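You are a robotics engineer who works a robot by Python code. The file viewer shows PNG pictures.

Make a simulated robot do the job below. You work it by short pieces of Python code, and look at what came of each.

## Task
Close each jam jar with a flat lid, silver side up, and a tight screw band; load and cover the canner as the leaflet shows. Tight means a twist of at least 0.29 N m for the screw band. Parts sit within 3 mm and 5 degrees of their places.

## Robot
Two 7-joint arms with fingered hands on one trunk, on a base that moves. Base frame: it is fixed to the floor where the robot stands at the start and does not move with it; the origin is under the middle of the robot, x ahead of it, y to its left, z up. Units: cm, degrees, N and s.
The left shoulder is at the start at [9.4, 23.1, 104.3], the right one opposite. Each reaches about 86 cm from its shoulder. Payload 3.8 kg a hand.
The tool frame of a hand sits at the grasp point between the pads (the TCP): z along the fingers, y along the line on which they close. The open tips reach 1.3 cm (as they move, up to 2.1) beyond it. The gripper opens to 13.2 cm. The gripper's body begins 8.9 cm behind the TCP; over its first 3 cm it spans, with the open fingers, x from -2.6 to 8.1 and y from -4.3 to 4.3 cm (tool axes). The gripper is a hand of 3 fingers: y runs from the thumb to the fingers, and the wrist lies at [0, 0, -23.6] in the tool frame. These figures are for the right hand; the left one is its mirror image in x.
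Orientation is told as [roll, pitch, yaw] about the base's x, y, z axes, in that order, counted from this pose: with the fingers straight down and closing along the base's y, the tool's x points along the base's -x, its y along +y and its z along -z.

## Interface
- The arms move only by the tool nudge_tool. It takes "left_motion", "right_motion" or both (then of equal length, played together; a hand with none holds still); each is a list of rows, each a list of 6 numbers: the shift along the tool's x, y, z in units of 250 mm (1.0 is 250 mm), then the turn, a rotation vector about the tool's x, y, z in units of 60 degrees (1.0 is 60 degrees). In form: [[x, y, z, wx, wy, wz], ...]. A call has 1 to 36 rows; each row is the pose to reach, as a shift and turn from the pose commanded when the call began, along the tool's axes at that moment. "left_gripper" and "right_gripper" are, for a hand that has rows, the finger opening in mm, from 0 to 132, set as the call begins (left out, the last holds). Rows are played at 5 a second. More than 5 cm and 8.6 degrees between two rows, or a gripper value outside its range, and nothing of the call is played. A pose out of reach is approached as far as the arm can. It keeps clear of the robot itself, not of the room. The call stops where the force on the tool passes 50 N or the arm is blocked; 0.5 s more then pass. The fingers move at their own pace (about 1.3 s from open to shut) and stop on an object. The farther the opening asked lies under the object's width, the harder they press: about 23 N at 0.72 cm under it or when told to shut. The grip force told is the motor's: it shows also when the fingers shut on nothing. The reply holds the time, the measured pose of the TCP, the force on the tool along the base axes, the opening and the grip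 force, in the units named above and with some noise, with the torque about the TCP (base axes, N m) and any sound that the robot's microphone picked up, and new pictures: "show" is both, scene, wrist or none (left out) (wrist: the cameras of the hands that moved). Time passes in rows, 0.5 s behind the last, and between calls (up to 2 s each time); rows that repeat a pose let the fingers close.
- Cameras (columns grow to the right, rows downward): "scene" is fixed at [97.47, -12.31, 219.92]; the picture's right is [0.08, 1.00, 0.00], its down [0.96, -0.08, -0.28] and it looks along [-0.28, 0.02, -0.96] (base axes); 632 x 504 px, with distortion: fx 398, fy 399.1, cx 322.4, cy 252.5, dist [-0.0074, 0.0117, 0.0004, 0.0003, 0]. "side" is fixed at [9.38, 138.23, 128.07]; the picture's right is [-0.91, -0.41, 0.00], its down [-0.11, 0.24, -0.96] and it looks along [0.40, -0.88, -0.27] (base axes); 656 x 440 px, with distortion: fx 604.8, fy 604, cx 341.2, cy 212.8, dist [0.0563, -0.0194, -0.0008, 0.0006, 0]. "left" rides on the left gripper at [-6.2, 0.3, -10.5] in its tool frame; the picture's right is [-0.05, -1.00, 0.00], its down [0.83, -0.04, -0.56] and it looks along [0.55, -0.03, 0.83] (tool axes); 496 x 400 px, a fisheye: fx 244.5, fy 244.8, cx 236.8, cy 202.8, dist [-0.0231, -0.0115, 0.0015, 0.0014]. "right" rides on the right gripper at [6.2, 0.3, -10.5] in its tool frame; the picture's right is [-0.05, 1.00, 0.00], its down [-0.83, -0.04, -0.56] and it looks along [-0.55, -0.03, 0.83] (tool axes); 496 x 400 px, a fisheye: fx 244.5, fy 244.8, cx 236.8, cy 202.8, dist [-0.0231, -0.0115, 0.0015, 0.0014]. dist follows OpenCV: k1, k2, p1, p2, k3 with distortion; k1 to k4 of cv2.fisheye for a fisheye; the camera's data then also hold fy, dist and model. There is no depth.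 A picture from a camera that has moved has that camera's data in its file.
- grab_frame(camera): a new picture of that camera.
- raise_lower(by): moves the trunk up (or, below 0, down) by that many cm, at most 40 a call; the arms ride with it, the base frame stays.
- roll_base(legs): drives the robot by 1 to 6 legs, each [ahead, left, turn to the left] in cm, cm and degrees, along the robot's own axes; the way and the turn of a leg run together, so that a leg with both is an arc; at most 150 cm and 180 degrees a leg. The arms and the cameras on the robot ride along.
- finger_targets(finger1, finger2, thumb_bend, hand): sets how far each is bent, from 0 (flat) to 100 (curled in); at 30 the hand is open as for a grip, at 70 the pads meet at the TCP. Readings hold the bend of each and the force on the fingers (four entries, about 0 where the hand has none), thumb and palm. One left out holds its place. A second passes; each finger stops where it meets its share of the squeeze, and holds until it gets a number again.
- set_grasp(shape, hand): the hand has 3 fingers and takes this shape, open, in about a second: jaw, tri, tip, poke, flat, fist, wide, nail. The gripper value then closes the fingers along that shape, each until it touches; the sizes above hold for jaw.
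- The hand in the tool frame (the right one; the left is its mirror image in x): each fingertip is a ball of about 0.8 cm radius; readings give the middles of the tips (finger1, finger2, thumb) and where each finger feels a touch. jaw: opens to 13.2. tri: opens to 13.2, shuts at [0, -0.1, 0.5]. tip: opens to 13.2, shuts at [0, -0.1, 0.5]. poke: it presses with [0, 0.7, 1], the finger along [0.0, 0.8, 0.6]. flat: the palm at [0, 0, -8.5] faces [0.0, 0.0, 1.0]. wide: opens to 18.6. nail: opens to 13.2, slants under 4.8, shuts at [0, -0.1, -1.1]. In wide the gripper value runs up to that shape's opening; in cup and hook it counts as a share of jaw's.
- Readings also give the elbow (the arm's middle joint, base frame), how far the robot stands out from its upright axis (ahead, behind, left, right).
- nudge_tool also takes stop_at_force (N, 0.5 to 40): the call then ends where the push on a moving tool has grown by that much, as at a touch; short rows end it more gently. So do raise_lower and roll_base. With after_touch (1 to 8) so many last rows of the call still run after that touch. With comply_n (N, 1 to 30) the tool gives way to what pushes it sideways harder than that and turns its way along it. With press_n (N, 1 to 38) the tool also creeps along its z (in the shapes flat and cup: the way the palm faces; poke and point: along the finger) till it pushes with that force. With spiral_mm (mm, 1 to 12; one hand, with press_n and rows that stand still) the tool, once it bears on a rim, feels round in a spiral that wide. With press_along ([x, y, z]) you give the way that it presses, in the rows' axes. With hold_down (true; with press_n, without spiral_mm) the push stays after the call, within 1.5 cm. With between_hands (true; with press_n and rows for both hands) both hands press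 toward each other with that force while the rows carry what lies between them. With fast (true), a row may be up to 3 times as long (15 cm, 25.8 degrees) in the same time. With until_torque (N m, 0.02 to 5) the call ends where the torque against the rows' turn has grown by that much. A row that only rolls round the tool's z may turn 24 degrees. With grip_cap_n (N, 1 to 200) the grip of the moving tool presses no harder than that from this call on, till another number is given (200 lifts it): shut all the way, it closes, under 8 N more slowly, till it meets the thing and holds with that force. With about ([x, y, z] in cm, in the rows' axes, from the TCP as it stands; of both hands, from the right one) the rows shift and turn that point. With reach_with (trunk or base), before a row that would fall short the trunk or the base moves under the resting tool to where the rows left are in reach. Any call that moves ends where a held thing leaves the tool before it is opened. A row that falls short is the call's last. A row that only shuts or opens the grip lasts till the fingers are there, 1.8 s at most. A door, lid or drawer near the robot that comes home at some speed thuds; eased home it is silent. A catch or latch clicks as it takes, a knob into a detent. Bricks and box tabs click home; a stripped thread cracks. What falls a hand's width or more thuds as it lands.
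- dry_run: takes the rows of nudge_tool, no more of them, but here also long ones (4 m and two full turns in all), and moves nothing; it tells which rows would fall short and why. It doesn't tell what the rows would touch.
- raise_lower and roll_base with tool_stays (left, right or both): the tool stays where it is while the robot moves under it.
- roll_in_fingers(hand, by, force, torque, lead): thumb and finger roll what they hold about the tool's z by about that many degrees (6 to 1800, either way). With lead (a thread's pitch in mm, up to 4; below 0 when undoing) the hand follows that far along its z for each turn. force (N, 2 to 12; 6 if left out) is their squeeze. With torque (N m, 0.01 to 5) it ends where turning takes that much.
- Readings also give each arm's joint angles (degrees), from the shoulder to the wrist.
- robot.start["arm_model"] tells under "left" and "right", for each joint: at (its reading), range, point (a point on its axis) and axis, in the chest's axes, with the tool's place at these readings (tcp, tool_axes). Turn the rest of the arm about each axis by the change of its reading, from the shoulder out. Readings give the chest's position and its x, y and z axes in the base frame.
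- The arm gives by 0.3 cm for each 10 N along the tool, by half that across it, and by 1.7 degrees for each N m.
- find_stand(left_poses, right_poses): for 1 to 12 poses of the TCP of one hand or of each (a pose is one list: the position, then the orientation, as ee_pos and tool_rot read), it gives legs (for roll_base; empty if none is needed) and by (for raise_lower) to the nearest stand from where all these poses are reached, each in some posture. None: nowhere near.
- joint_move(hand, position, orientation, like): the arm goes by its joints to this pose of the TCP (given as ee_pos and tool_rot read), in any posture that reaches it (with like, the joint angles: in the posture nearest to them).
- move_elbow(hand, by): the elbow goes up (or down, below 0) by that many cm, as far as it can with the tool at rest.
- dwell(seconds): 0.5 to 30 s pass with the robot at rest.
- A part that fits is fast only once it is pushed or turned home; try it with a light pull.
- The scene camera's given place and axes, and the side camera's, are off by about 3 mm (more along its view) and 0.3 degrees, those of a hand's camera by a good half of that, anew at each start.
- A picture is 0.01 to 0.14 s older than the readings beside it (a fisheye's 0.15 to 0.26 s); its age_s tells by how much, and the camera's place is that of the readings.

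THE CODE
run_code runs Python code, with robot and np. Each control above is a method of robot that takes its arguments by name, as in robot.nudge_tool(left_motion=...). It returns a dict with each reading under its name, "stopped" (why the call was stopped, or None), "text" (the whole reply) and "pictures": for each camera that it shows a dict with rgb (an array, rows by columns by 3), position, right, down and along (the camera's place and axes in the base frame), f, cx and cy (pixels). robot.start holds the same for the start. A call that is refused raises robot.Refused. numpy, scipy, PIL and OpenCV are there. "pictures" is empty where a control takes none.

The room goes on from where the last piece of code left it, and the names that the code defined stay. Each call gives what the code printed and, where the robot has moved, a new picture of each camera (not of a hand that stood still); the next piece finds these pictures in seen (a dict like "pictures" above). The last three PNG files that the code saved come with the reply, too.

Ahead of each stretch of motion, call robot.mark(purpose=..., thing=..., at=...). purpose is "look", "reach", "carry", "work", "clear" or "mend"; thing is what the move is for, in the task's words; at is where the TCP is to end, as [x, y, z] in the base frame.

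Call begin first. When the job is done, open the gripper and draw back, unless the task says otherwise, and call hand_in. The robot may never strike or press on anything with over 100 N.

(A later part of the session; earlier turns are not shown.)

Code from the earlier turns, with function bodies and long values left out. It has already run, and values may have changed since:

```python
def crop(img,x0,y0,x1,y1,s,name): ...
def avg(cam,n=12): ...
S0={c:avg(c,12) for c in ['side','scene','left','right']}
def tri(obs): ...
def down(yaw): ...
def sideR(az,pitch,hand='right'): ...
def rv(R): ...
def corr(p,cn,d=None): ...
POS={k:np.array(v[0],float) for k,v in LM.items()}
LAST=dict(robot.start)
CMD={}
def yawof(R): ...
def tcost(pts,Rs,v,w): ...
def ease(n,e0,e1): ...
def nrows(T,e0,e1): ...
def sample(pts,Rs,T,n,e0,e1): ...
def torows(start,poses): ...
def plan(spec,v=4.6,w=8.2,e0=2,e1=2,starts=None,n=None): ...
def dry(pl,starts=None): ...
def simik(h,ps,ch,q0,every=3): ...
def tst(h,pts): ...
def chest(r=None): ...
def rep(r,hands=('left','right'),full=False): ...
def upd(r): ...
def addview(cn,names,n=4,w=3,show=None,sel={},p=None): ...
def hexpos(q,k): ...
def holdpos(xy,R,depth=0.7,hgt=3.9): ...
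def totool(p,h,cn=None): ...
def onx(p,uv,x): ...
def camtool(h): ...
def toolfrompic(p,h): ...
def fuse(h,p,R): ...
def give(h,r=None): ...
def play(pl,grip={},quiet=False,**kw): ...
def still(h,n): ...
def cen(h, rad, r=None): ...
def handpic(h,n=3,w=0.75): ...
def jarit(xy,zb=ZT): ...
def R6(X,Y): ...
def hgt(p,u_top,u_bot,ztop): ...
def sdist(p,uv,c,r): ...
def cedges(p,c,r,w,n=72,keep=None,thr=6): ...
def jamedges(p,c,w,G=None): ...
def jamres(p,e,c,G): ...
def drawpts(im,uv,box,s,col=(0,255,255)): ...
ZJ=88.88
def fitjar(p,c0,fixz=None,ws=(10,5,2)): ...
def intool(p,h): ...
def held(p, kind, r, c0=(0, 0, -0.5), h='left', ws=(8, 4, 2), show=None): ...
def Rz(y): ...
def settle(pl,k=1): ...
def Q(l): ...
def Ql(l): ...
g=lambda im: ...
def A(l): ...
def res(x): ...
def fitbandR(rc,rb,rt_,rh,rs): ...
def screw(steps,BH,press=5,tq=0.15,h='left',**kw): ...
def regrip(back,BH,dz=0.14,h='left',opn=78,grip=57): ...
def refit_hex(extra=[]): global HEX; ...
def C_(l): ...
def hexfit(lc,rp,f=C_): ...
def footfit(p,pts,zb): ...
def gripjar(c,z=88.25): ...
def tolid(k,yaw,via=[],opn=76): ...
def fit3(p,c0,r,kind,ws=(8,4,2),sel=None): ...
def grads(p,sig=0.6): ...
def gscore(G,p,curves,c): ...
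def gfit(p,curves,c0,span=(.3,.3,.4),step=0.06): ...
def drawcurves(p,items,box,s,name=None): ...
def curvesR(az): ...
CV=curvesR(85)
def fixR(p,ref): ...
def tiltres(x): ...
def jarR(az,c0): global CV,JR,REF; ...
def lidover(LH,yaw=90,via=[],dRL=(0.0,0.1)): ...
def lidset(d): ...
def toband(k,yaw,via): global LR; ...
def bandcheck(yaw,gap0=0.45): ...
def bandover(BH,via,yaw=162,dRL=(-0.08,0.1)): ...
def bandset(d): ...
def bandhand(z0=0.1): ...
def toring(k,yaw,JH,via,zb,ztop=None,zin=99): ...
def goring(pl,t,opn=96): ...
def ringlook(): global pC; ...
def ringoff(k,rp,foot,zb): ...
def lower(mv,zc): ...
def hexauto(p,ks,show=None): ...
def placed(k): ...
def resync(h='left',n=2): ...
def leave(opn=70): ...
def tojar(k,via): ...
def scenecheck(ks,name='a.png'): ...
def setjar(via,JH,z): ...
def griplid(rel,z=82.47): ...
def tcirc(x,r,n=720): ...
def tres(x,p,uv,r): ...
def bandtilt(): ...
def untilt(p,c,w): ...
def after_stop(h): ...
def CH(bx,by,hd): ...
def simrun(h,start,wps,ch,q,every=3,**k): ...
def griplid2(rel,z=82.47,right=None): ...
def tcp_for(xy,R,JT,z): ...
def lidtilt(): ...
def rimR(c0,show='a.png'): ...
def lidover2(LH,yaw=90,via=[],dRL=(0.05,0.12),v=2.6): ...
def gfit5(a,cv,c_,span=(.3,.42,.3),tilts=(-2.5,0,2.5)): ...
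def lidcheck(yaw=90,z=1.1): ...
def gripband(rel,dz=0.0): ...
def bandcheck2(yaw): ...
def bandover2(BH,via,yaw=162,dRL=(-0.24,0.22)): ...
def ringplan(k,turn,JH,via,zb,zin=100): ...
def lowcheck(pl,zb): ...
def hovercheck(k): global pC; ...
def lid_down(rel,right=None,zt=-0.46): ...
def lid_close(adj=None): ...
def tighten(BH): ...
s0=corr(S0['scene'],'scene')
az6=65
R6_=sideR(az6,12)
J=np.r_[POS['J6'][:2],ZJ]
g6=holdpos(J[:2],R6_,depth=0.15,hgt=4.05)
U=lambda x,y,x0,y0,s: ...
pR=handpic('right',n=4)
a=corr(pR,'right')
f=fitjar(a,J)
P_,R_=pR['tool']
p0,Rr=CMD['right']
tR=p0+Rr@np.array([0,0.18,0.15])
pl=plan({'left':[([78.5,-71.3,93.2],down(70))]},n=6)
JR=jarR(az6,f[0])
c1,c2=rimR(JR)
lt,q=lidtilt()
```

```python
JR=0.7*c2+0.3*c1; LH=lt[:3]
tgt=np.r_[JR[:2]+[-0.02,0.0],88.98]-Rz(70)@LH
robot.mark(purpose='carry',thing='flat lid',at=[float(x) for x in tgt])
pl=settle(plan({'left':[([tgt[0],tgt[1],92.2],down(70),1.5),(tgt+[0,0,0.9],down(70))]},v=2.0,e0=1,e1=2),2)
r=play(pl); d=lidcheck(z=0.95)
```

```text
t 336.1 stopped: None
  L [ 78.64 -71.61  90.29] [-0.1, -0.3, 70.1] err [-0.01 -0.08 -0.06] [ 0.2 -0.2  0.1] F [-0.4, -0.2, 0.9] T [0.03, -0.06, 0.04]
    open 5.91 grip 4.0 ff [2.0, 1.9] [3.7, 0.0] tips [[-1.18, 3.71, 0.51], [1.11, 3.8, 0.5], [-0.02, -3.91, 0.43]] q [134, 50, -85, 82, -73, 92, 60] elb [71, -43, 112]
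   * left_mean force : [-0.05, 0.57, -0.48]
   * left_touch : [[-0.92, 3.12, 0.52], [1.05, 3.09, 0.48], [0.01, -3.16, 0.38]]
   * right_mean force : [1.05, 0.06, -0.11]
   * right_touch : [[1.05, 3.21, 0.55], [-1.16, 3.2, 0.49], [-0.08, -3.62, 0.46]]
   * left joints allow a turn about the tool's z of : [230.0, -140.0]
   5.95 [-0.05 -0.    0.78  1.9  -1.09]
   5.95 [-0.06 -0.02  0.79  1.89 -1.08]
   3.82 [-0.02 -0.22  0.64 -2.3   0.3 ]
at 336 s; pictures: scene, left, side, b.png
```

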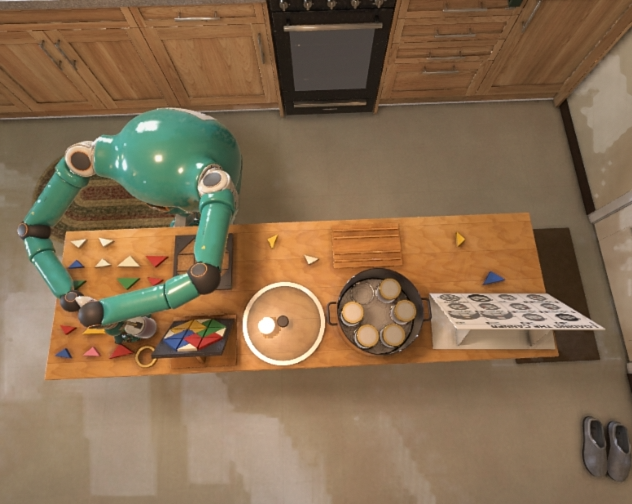

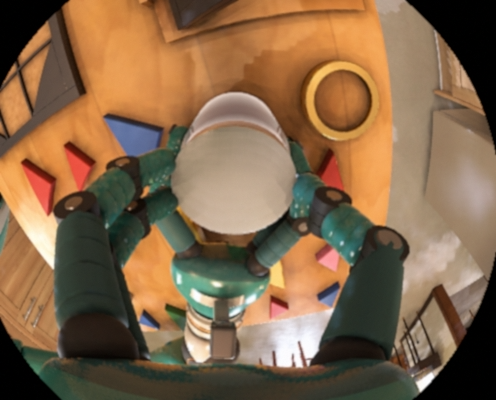

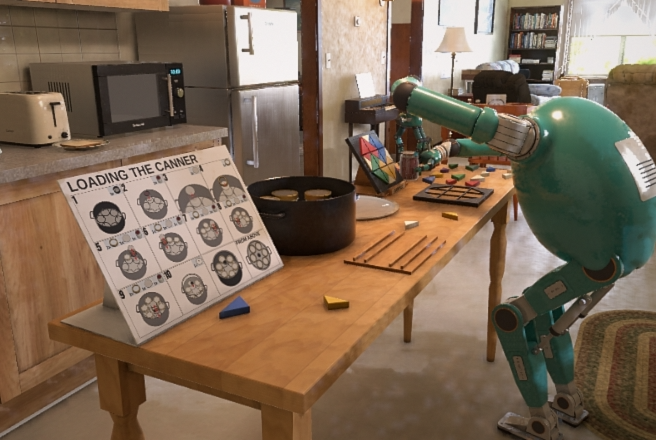

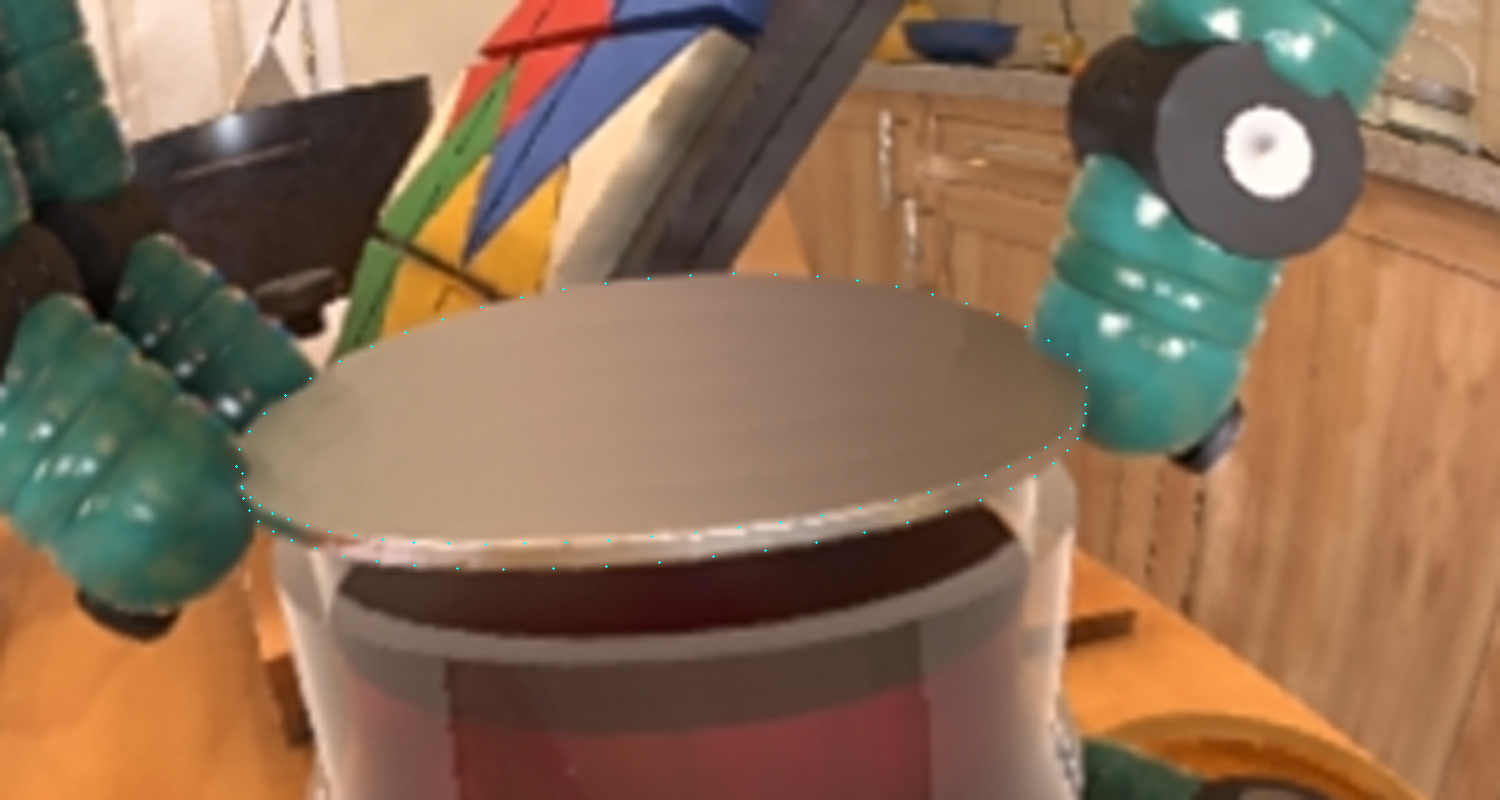

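```python
p0,Rr=CMD['left']; d=np.array([0.08,0.07,-0.78])
pl=settle(plan({'left':[(p0+[d[0],d[1],d[2]*0.45],None,0.3),(p0+d,Rr)]},v=0.55,e0=0,e1=1),2)
r=play(pl); d=lidcheck(z=0.03)
a=fixR(avg('right',5),REF); fl=gfit(a,CV['lid'],JR+[0,0,0.03],span=(.24,.3,.12)); print(fl[0]-JR,fl[1])
pb=corr(handpic('left',n=4),'left'); fb=fit3(pb,POS['B6']+[0,0,.15],2.72,'hole'); print('B6',fb)
```

```text
t 337.0 stopped: None
  L [ 78.76 -71.46  89.47] [-0.1, -0.1, 70.2] err [ 0.03  0.02 -0.08] [ 0.  -0.1  0.2] F [0.0, -0.1, 1.1] T [0.0, 0.0, 0.02]
    open 5.86 grip 3.7 ff [1.9, 1.7] [4.0, 0.0] tips [[-1.18, 3.71, 0.51], [1.16, 3.73, 0.49], [-0.02, -3.91, 0.43]] q [133, 51, -85, 82, -74, 91, 60] elb [70, -43, 112]
   * left_mean force : [0.08, -0.7, 1.11]
   * left_touch : [[-0.86, 3.13, 0.48], [0.95, 3.12, 0.47], [0.0, -3.18, 0.39]]
   * right_mean force : [1.13, -0.44, 0.05]
   * right_touch : [[1.1, 3.27, 0.44], [-1.18, 3.23, 0.52], [-0.05, -3.56, 0.39]]
   * left joints allow a turn about the tool's z of : [230.0, -140.0]
   5.64 [ 0.05  0.14 -0.02  0.79  0.19]
   5.61 [ 0.03  0.08  0.01  0.16 -0.03]
   4.96 [-0.04 -0.78  0.37 -2.09 -0.53]
[0.02 0.07 0.01] 5.57
B6 (array([ 88.26, -70.96,  81.76]), 72, 0.09)
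at 337 s; pictures: scene, left, side, b.png
```

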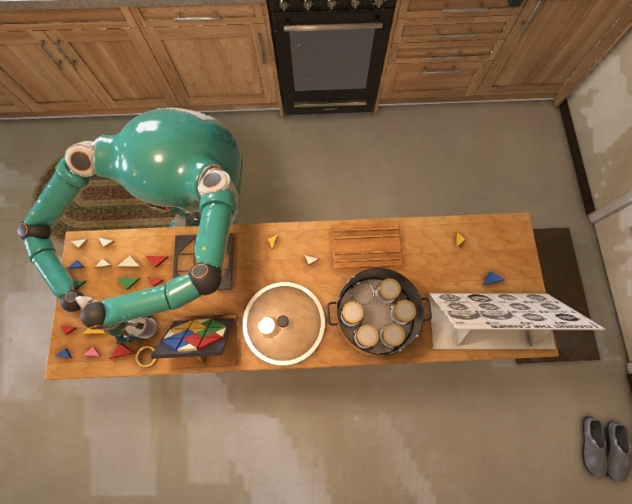

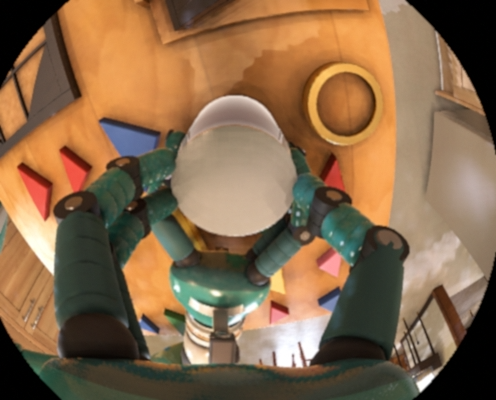

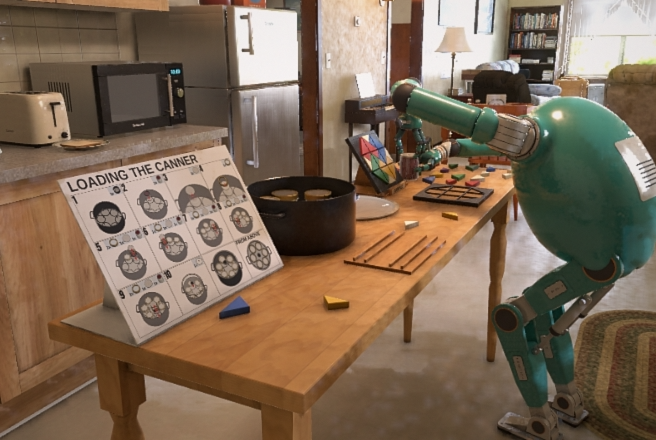

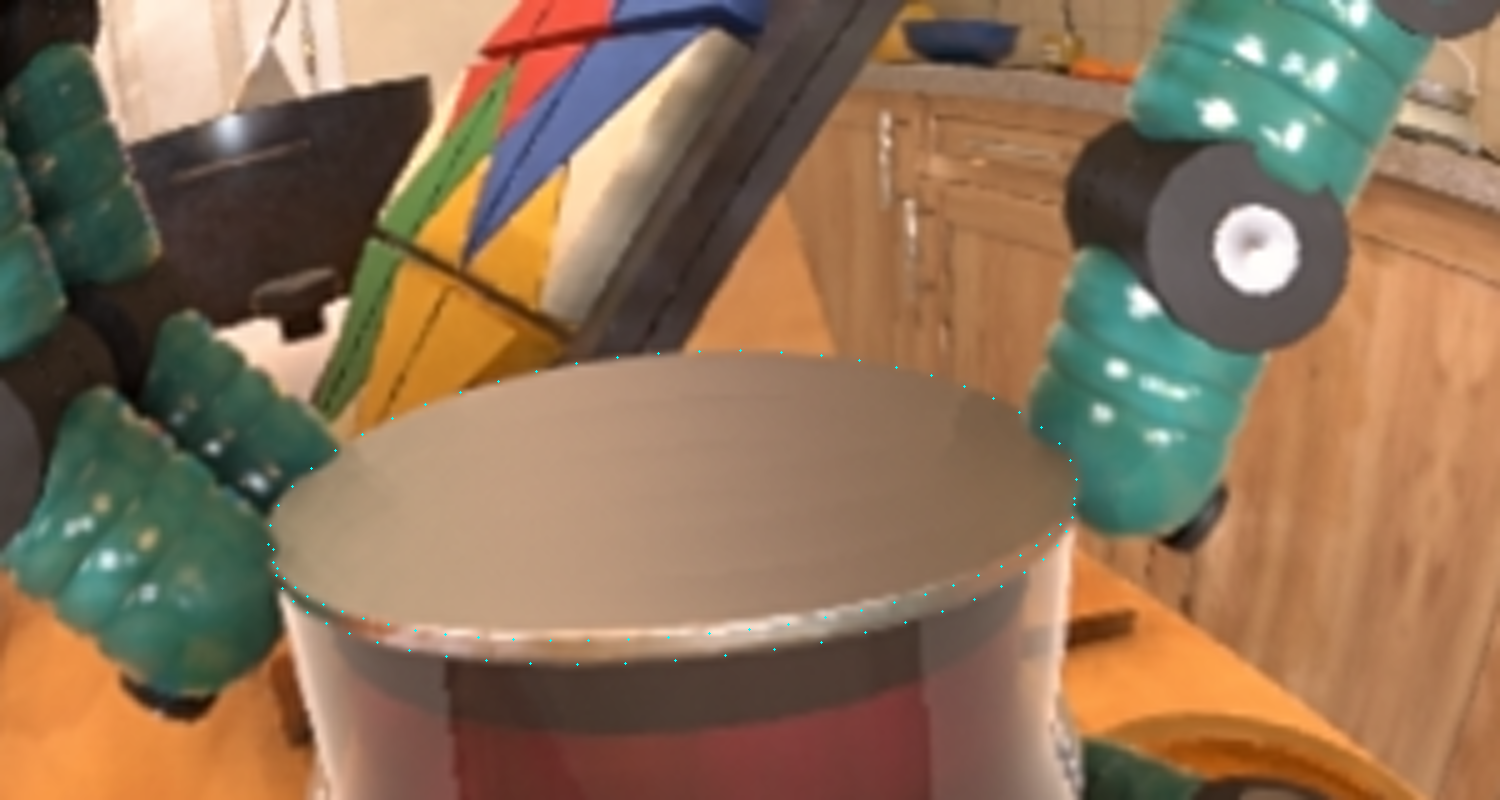

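```python
POS['B6']=np.array([88.28,-70.94,81.55])
rel=toband('B6',35,[([87,-71.4,92.6],-30,3)]); d=lidcheck(z=0.02)
```

```text
every row is in reach 9
t 340.5 stopped: None
  L [ 88.15 -70.93  84.24] [0.1, 0.0, 34.9] err [-0.13  0.01  0.04] [ 0.1  0.1 -0.1] F [-0.7, -1.4, -0.1] T [0.01, 0.02, 0.0]
    open 7.92 grip 0.1 ff [0.1, 0.0] [0.1, 0.0] tips [[-1.18, 4.73, 0.44], [1.21, 4.9, 0.63], [-0.1, -4.98, 0.35]] q [125, 43, -84, 57, -80, 90, 6] elb [71, -46, 107]
   * right_touch : [[1.09, 3.23, 0.52], [-1.3, 3.14, 0.43], [0.01, -3.62, 0.37]]
   * left joints allow a turn about the tool's z of : [170.0, -170.0]
lid on jar [-0.01  0.05  0.03]
band (array([ 88.5 , -70.94,  81.73]), 72, 0.1) [ 88.28 -70.94  81.55] rel [ 0.27  0.03 -2.46]
   5.90 [-0.    0.06  0.03  0.16  0.05]
   5.89 [-0.    0.04  0.03  0.05  0.03]
   5.49 [-0.16 -0.13  0.12 -0.55  0.3 ]
at 340 s; pictures: scene, left, side, b.png
```

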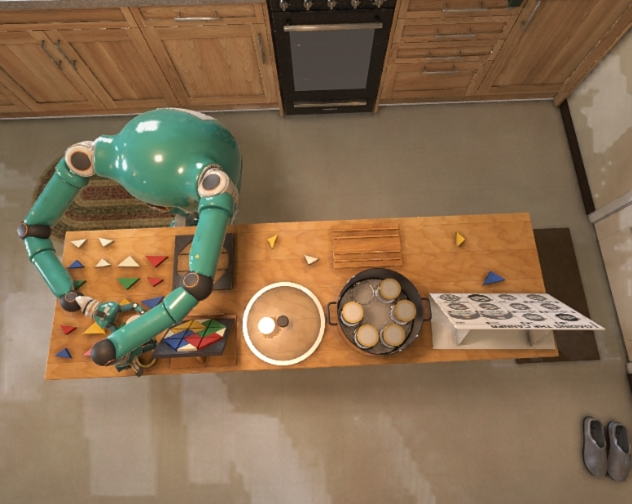

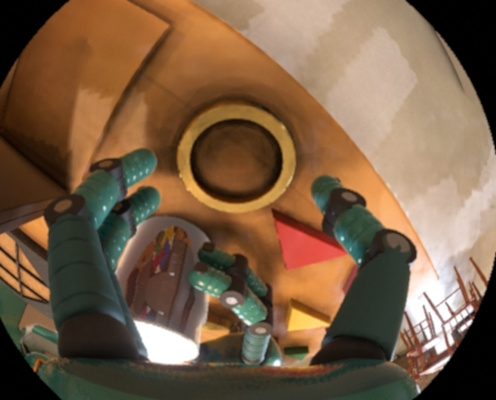

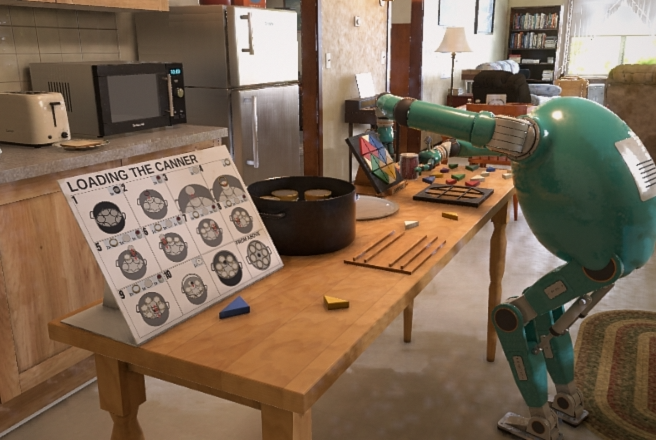

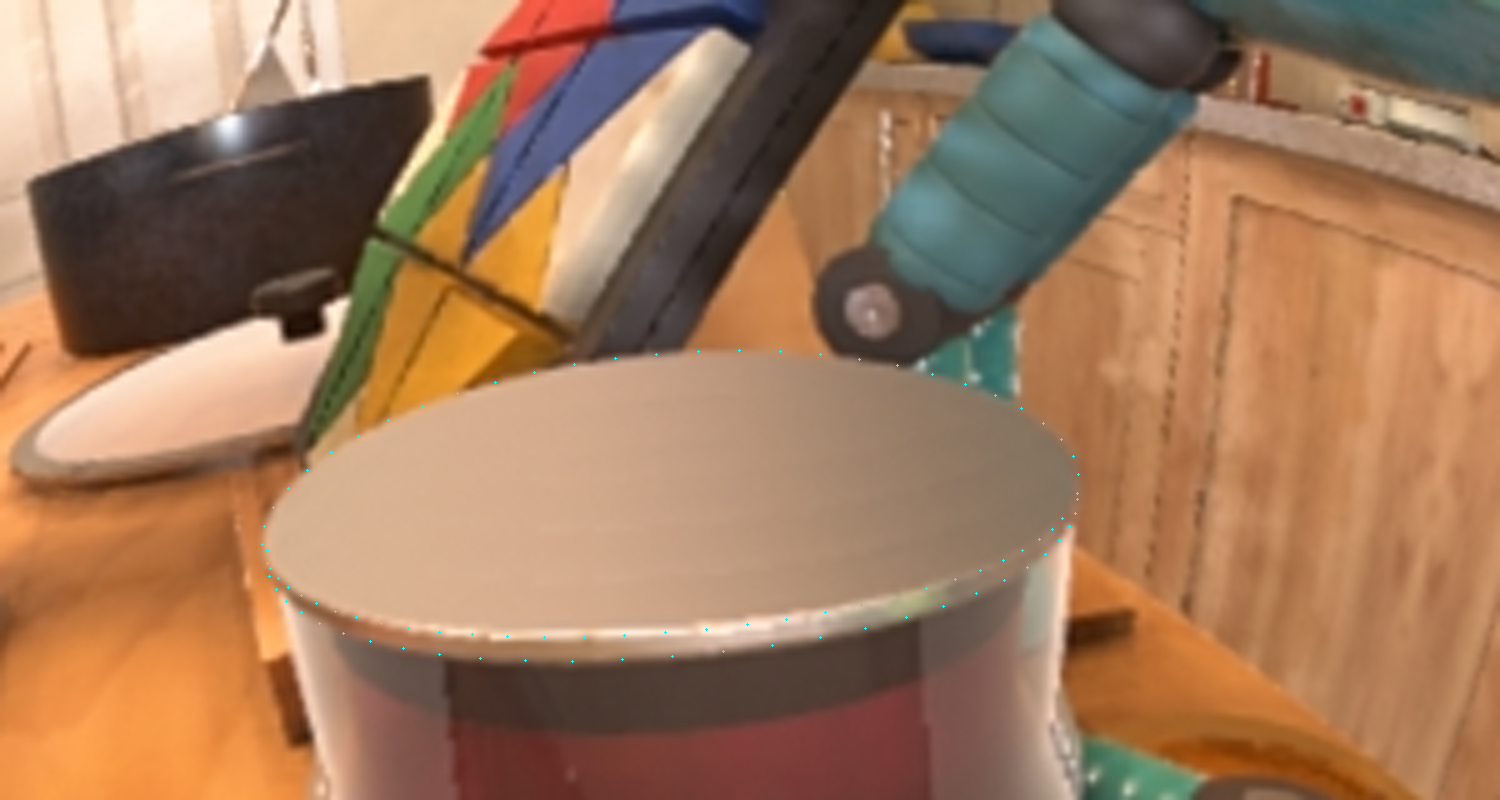

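```python
LR=JR+[-0.005,0.05,0.03]
BH=gripband(rel*[0.8,0.8,1]); bt=bandtilt()
p0=CMD['left'][0]; tg=np.r_[JR[:2],0]
pl=settle(plan({'left':[([p0[0],p0[1]-0.3,88],0,2),([p0[0]-0.5,p0[1]-0.8,93.3],5,2.5),([tg[0]+1.5,tg[1]-0.3,93.8],100,1.0),([tg[0],tg[1],93.5],down(147),1.0),([tg[0],tg[1],91.15],down(147))]},v=3.8,e1=3))
print(dry(pl)); 
for p,R in pl['left']: print(p.round(1),round(yawof(R)),end=' | ')
print(); q=simik('left',pl['left'],chest(),LAST['left_joint angles'],4)
```

```text
down [88.39, -71.01, 81.66] [-0.5, -0.4, 0.0] [0.0, 0.0, 0.0, 0.0, 0.0, 0.0]
t 342.4 stopped: None
  L [ 88.38 -71.02  81.69] [0.0, 0.1, 35.1] err [-0.14 -0.05 -0.  ] [-0.1  0.1  0.1] F [0.4, -0.1, -0.3] T [0.01, 0.03, 0.0]
    open 6.27 grip 20.8 ff [11.1, 11.8] [22.2, 0.0] tips [[-1.15, 3.95, 0.55], [1.17, 4.08, 0.52], [0.05, -3.92, 0.47]] q [123, 42, -84, 57, -81, 88, 6] elb [72, -46, 106]
   * left_mean force : [-0.1, -0.08, 0.07]
   * left_touch : [[-1.02, 3.61, 0.39], [1.17, 3.63, 0.52], [0.11, -3.4, 0.37]]
   * right_mean force : [0.48, 0.01, -0.05]
   * right_touch : [[1.07, 3.3, 0.5], [-1.23, 3.22, 0.52], [-0.01, -3.59, 0.48]]
   * left joints allow a turn about the tool's z of : [170.0, -170.0]
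band in hand (array([-0.05,  0.09, -0.03]), 72, 0.21)
band level fit [-0.05  0.1  -0.04] tilt fit [-0.02  0.09  0.03  0.39 -1.44] 0.15
every row is in reach
left fingertips at the last pose, as now bent (base frame): [[75.5, -74.3, 90.7], [77.5, -75.7, 90.7], [80.9, -68.3, 90.8]]
[ 88.5 -71.   82.9] 35 | [ 88.5 -71.2  85.3] 35 | [ 88.4 -71.4  88.9] 36 | [ 87.7 -71.7  92.4] 40 | [ 87.  -71.8  93. ] 47 | [ 86.5 -71.8  93.3] 55 | [ 86.  -71.8  93.4] 62 | [ 85.4 -71.8  93.5] 70 | [ 84.8 -71.9  93.5] 78 | [ 84.2 -71.9  93.5] 86 | [ 83.7 -71.9  93.6] 93 | [ 83.1 -71.9  93.6] 101 | [ 82.5 -71.9  93.6] 109 | [ 81.9 -71.9  93.7] 117 | [ 81.4 -71.9  93.7] 124 | [ 80.8 -71.9  93.8] 132 | [ 80.2 -71.9  93.7] 140 | [ 79.  -71.7  93.5] 146 | [ 78.7 -71.7  92.1] 147 | [ 78.7 -71.7  91.2] 147 | [ 78.7 -71.7  91.2] 147 | 
   0 [ 88. -71.  83.] q [124.  42. -84.  56. -80.  89.   5.] elbow [ 71. -47. 106.] e 0.02
   4 [ 87. -72.  93.] q [133.  42. -82.  53. -77.  99.  17.] elbow [ 70. -48. 112.] e 0.00
   8 [ 85. -72.  94.] q [135.  45. -83.  60. -74.  98.  53.] elbow [ 70. -46. 112.] e 0.02
   12 [ 83. -72.  94.] q [136.  47. -85.  68. -72.  96.  89.] elbow [ 70. -45. 113.] e 0.02
   16 [ 80. -72.  94.] q [138.  49. -87.  74. -69.  94. 124.] elbow [ 70. -44. 114.] e 0.02
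   20 [ 79. -72.  91.] q [137.  51. -88.  81. -70.  90. 135.] elbow [ 70. -43. 114.] e 0.01
at 342 s; pictures: scene, left, side, a.png
```

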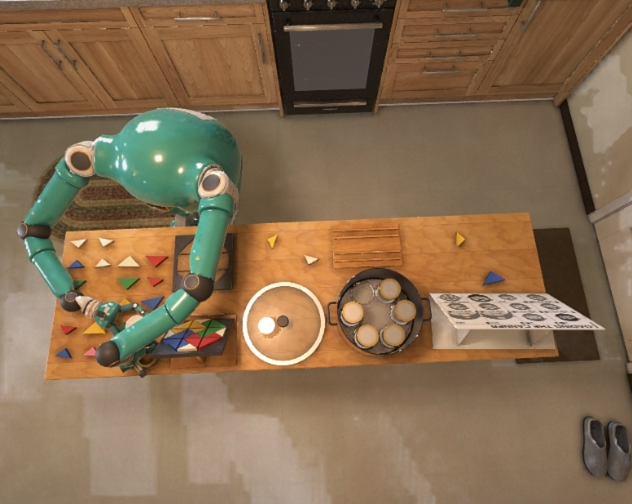

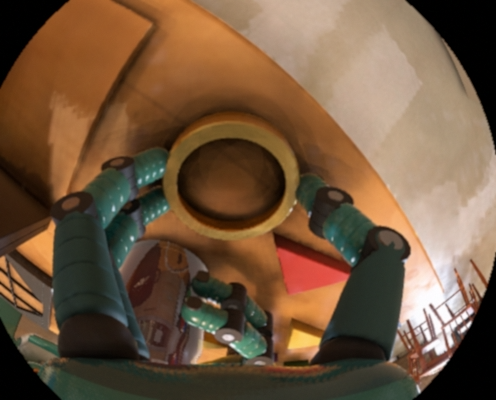

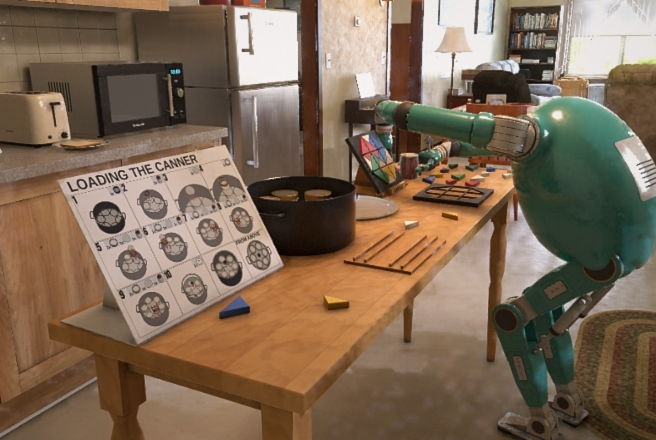

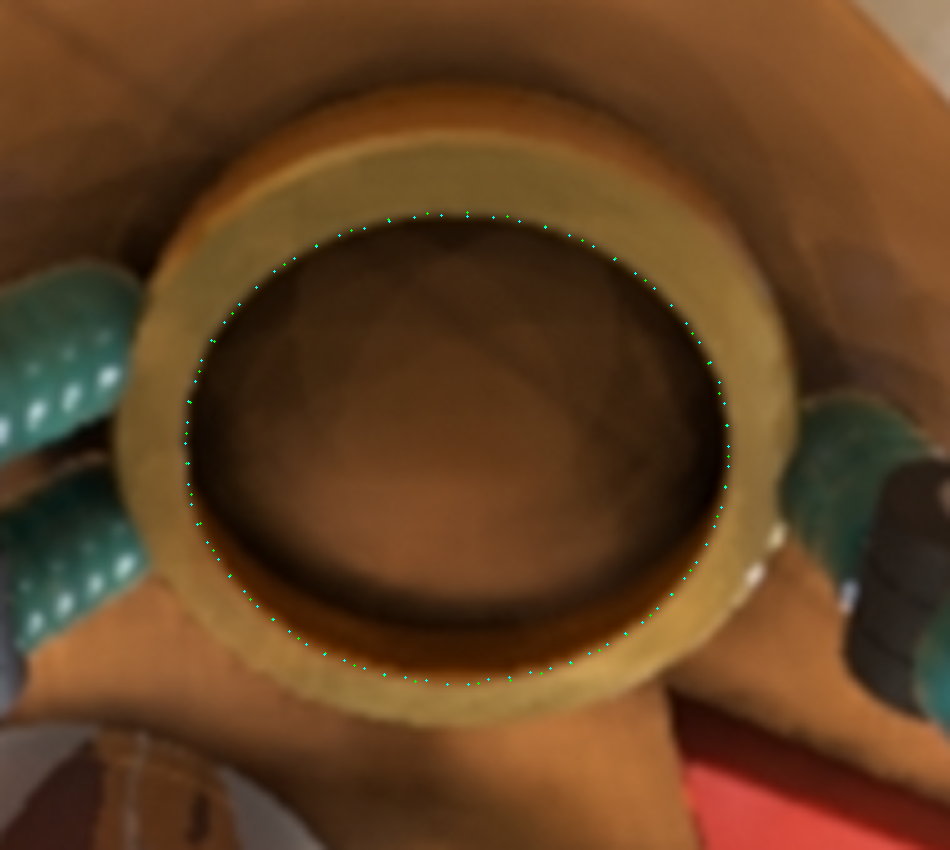

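```python
yawB=147; BH=bt[:3]
tg=np.r_[(JR[:2]+LR[:2])/2+[-0.16,0.25],0]-Rz(yawB)@BH
robot.mark(purpose='carry',thing='screw band',at=[float(tg[0]),float(tg[1]),90.2])
pl=settle(plan({'left':[([p0[0],p0[1]-0.3,88],0,2),([p0[0]-0.5,p0[1]-0.8,93.3],5,2.5),([tg[0]+1.5,tg[1]-0.3,93.8],100,1.0),([tg[0],tg[1],93.5],down(yawB),1.0),([tg[0],tg[1],91.15],down(yawB))]},v=3.8,e1=3),2)
assert dry(pl).startswith('every')
r=play(pl); BH=bandcheck2(yawB)
```

```text
t 347.0 stopped: None
  L [ 78.52 -71.28  91.08] [0.0, -0.2, 146.7] err [-0.01  0.02 -0.07] [ 0.1  0.2 -0.3] F [0.5, -0.1, -0.4] T [-0.02, 0.04, 0.01]
    open 6.31 grip 19.3 ff [9.6, 9.9] [18.9, 0.1] tips [[-1.15, 3.95, 0.55], [1.17, 4.08, 0.52], [0.05, -3.92, 0.47]] q [138, 51, -91, 82, -68, 89, 135] elb [70, -43, 114]
   * left_mean force : [0.03, -0.2, -0.05]
   * left_touch : [[-1.0, 3.53, 0.44], [1.08, 3.62, 0.46], [0.13, -3.35, 0.43]]
   * right_mean force : [-0.41, -0.79, -0.05]
   * right_touch : [[1.01, 3.16, 0.49], [-1.21, 3.24, 0.55], [-0.03, -3.54, 0.38]]
   * left joints allow a turn about the tool's z of : [310.0, -40.0]
band level fit [ 0.01  0.09 -0.09] tilt fit [ 0.03  0.07  0.05  0.77 -3.52] 0.29
R: band-jar [0.17 0.28 2.03] 4.58 band-lid [0.17 0.23]
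L: band-lid [-0.27  0.15] 1.74
at 347 s; pictures: scene, left, side, b.png, a.png
```

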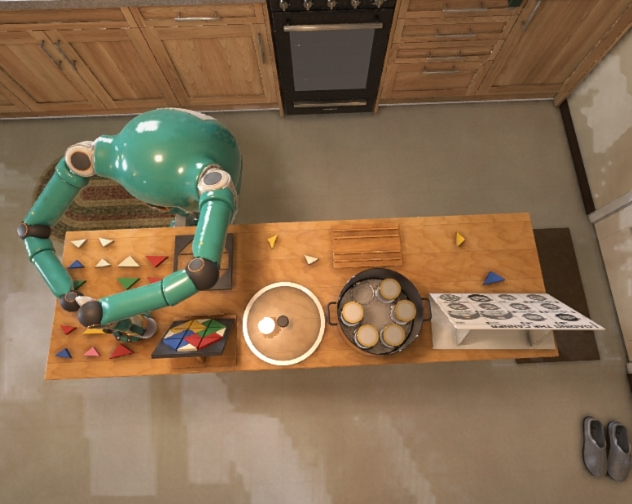

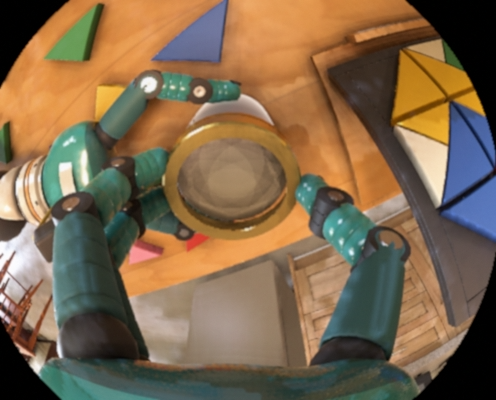

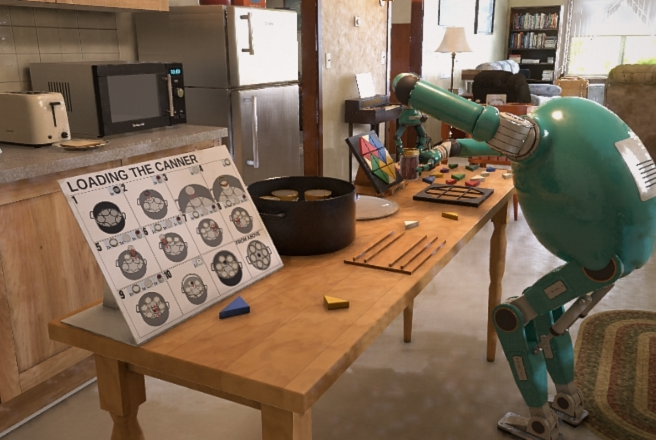

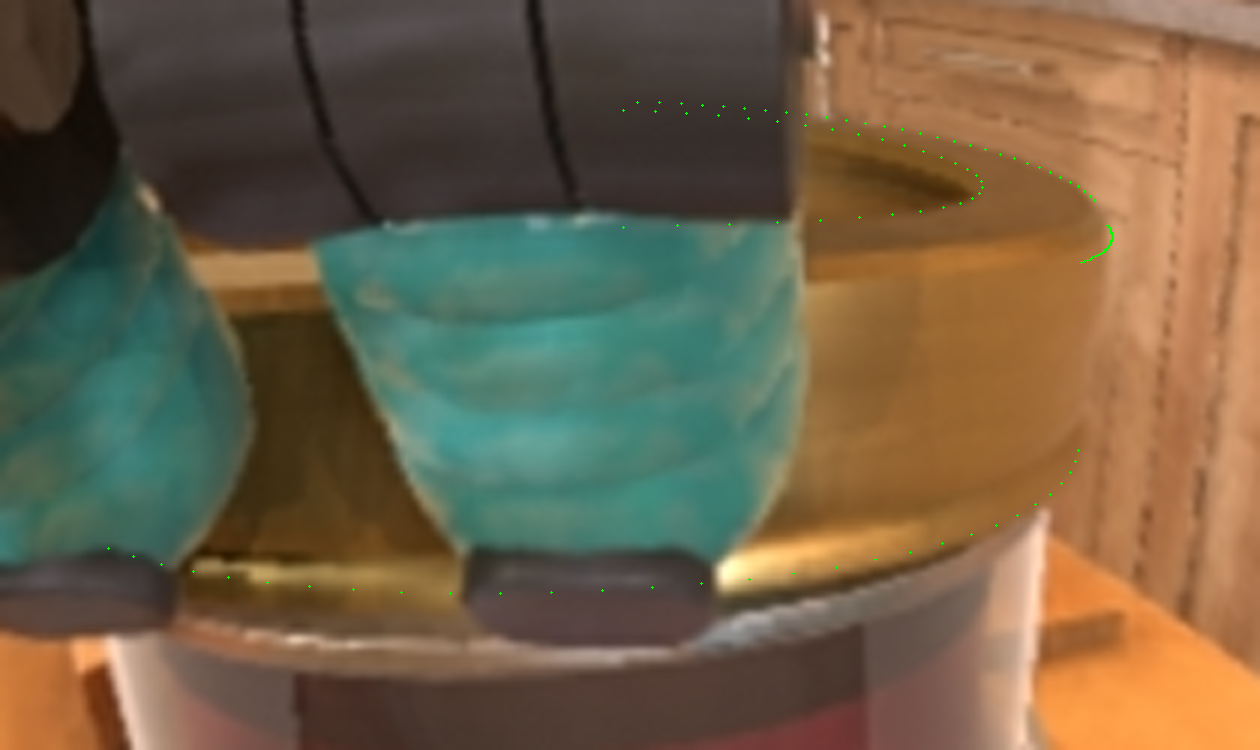

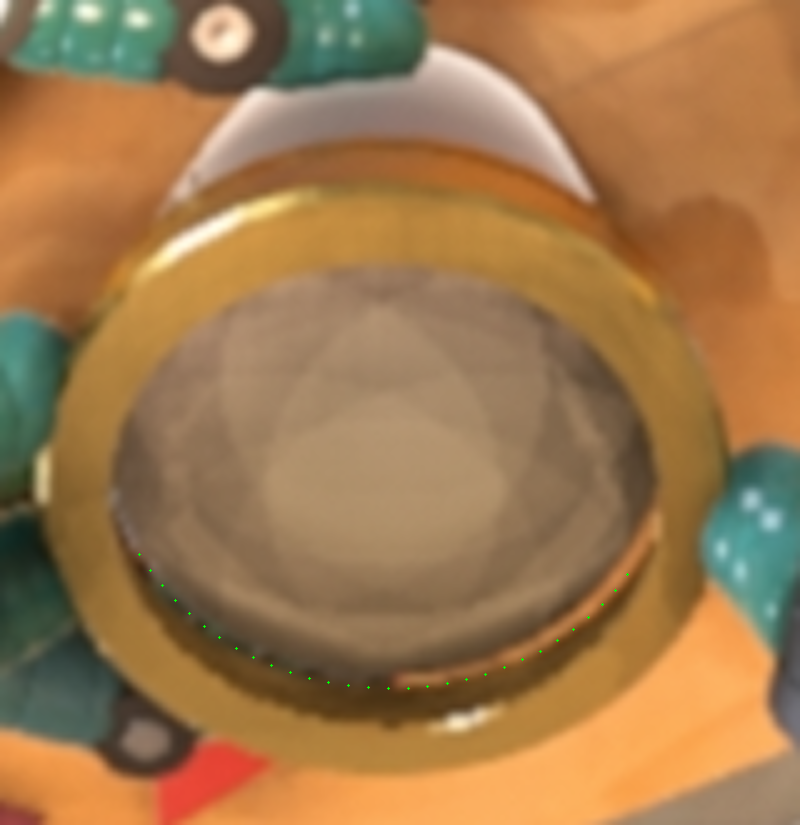

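```python
def yel(p):
    im=p['rgbf'].astype(np.float32); return np.log(im[...,1]+8)-np.log(im[...,2]+8)
def redn(p):
    im=p['rgbf'].astype(np.float32); return np.log(im[...,0]+8)-np.log(im[...,1]+8)
def enh(p,box):
    x0,y0,x1,y1=box; n=lambda A:np.clip((A-np.percentile(A[y0:y1,x0:x1],2))/(np.percentile(A[y0:y1,x0:x1],98)-np.percentile(A[y0:y1,x0:x1],2)),0,1)
    L=n(np.log(p['rgbf'].mean(2)+10)); return (np.stack([n(yel(p)),L,1-n(redn(p))],2)*255).astype(np.uint8)
a=fixR(avg('right',16),REF); pL=handpic('left',n=16,w=1.0); ql=intool(pL,'left')
crop(enh(a,(140,20,340,145)),140,20,340,145,7,'b.png'); crop(enh(pL,(155,105,310,250)),155,105,310,250,8,'a.png'); crop(g(pL['rgb']),165,160,305,250,10,'c.png')
```

```text
at 347 s; pictures: b.png, a.png, c.png
```

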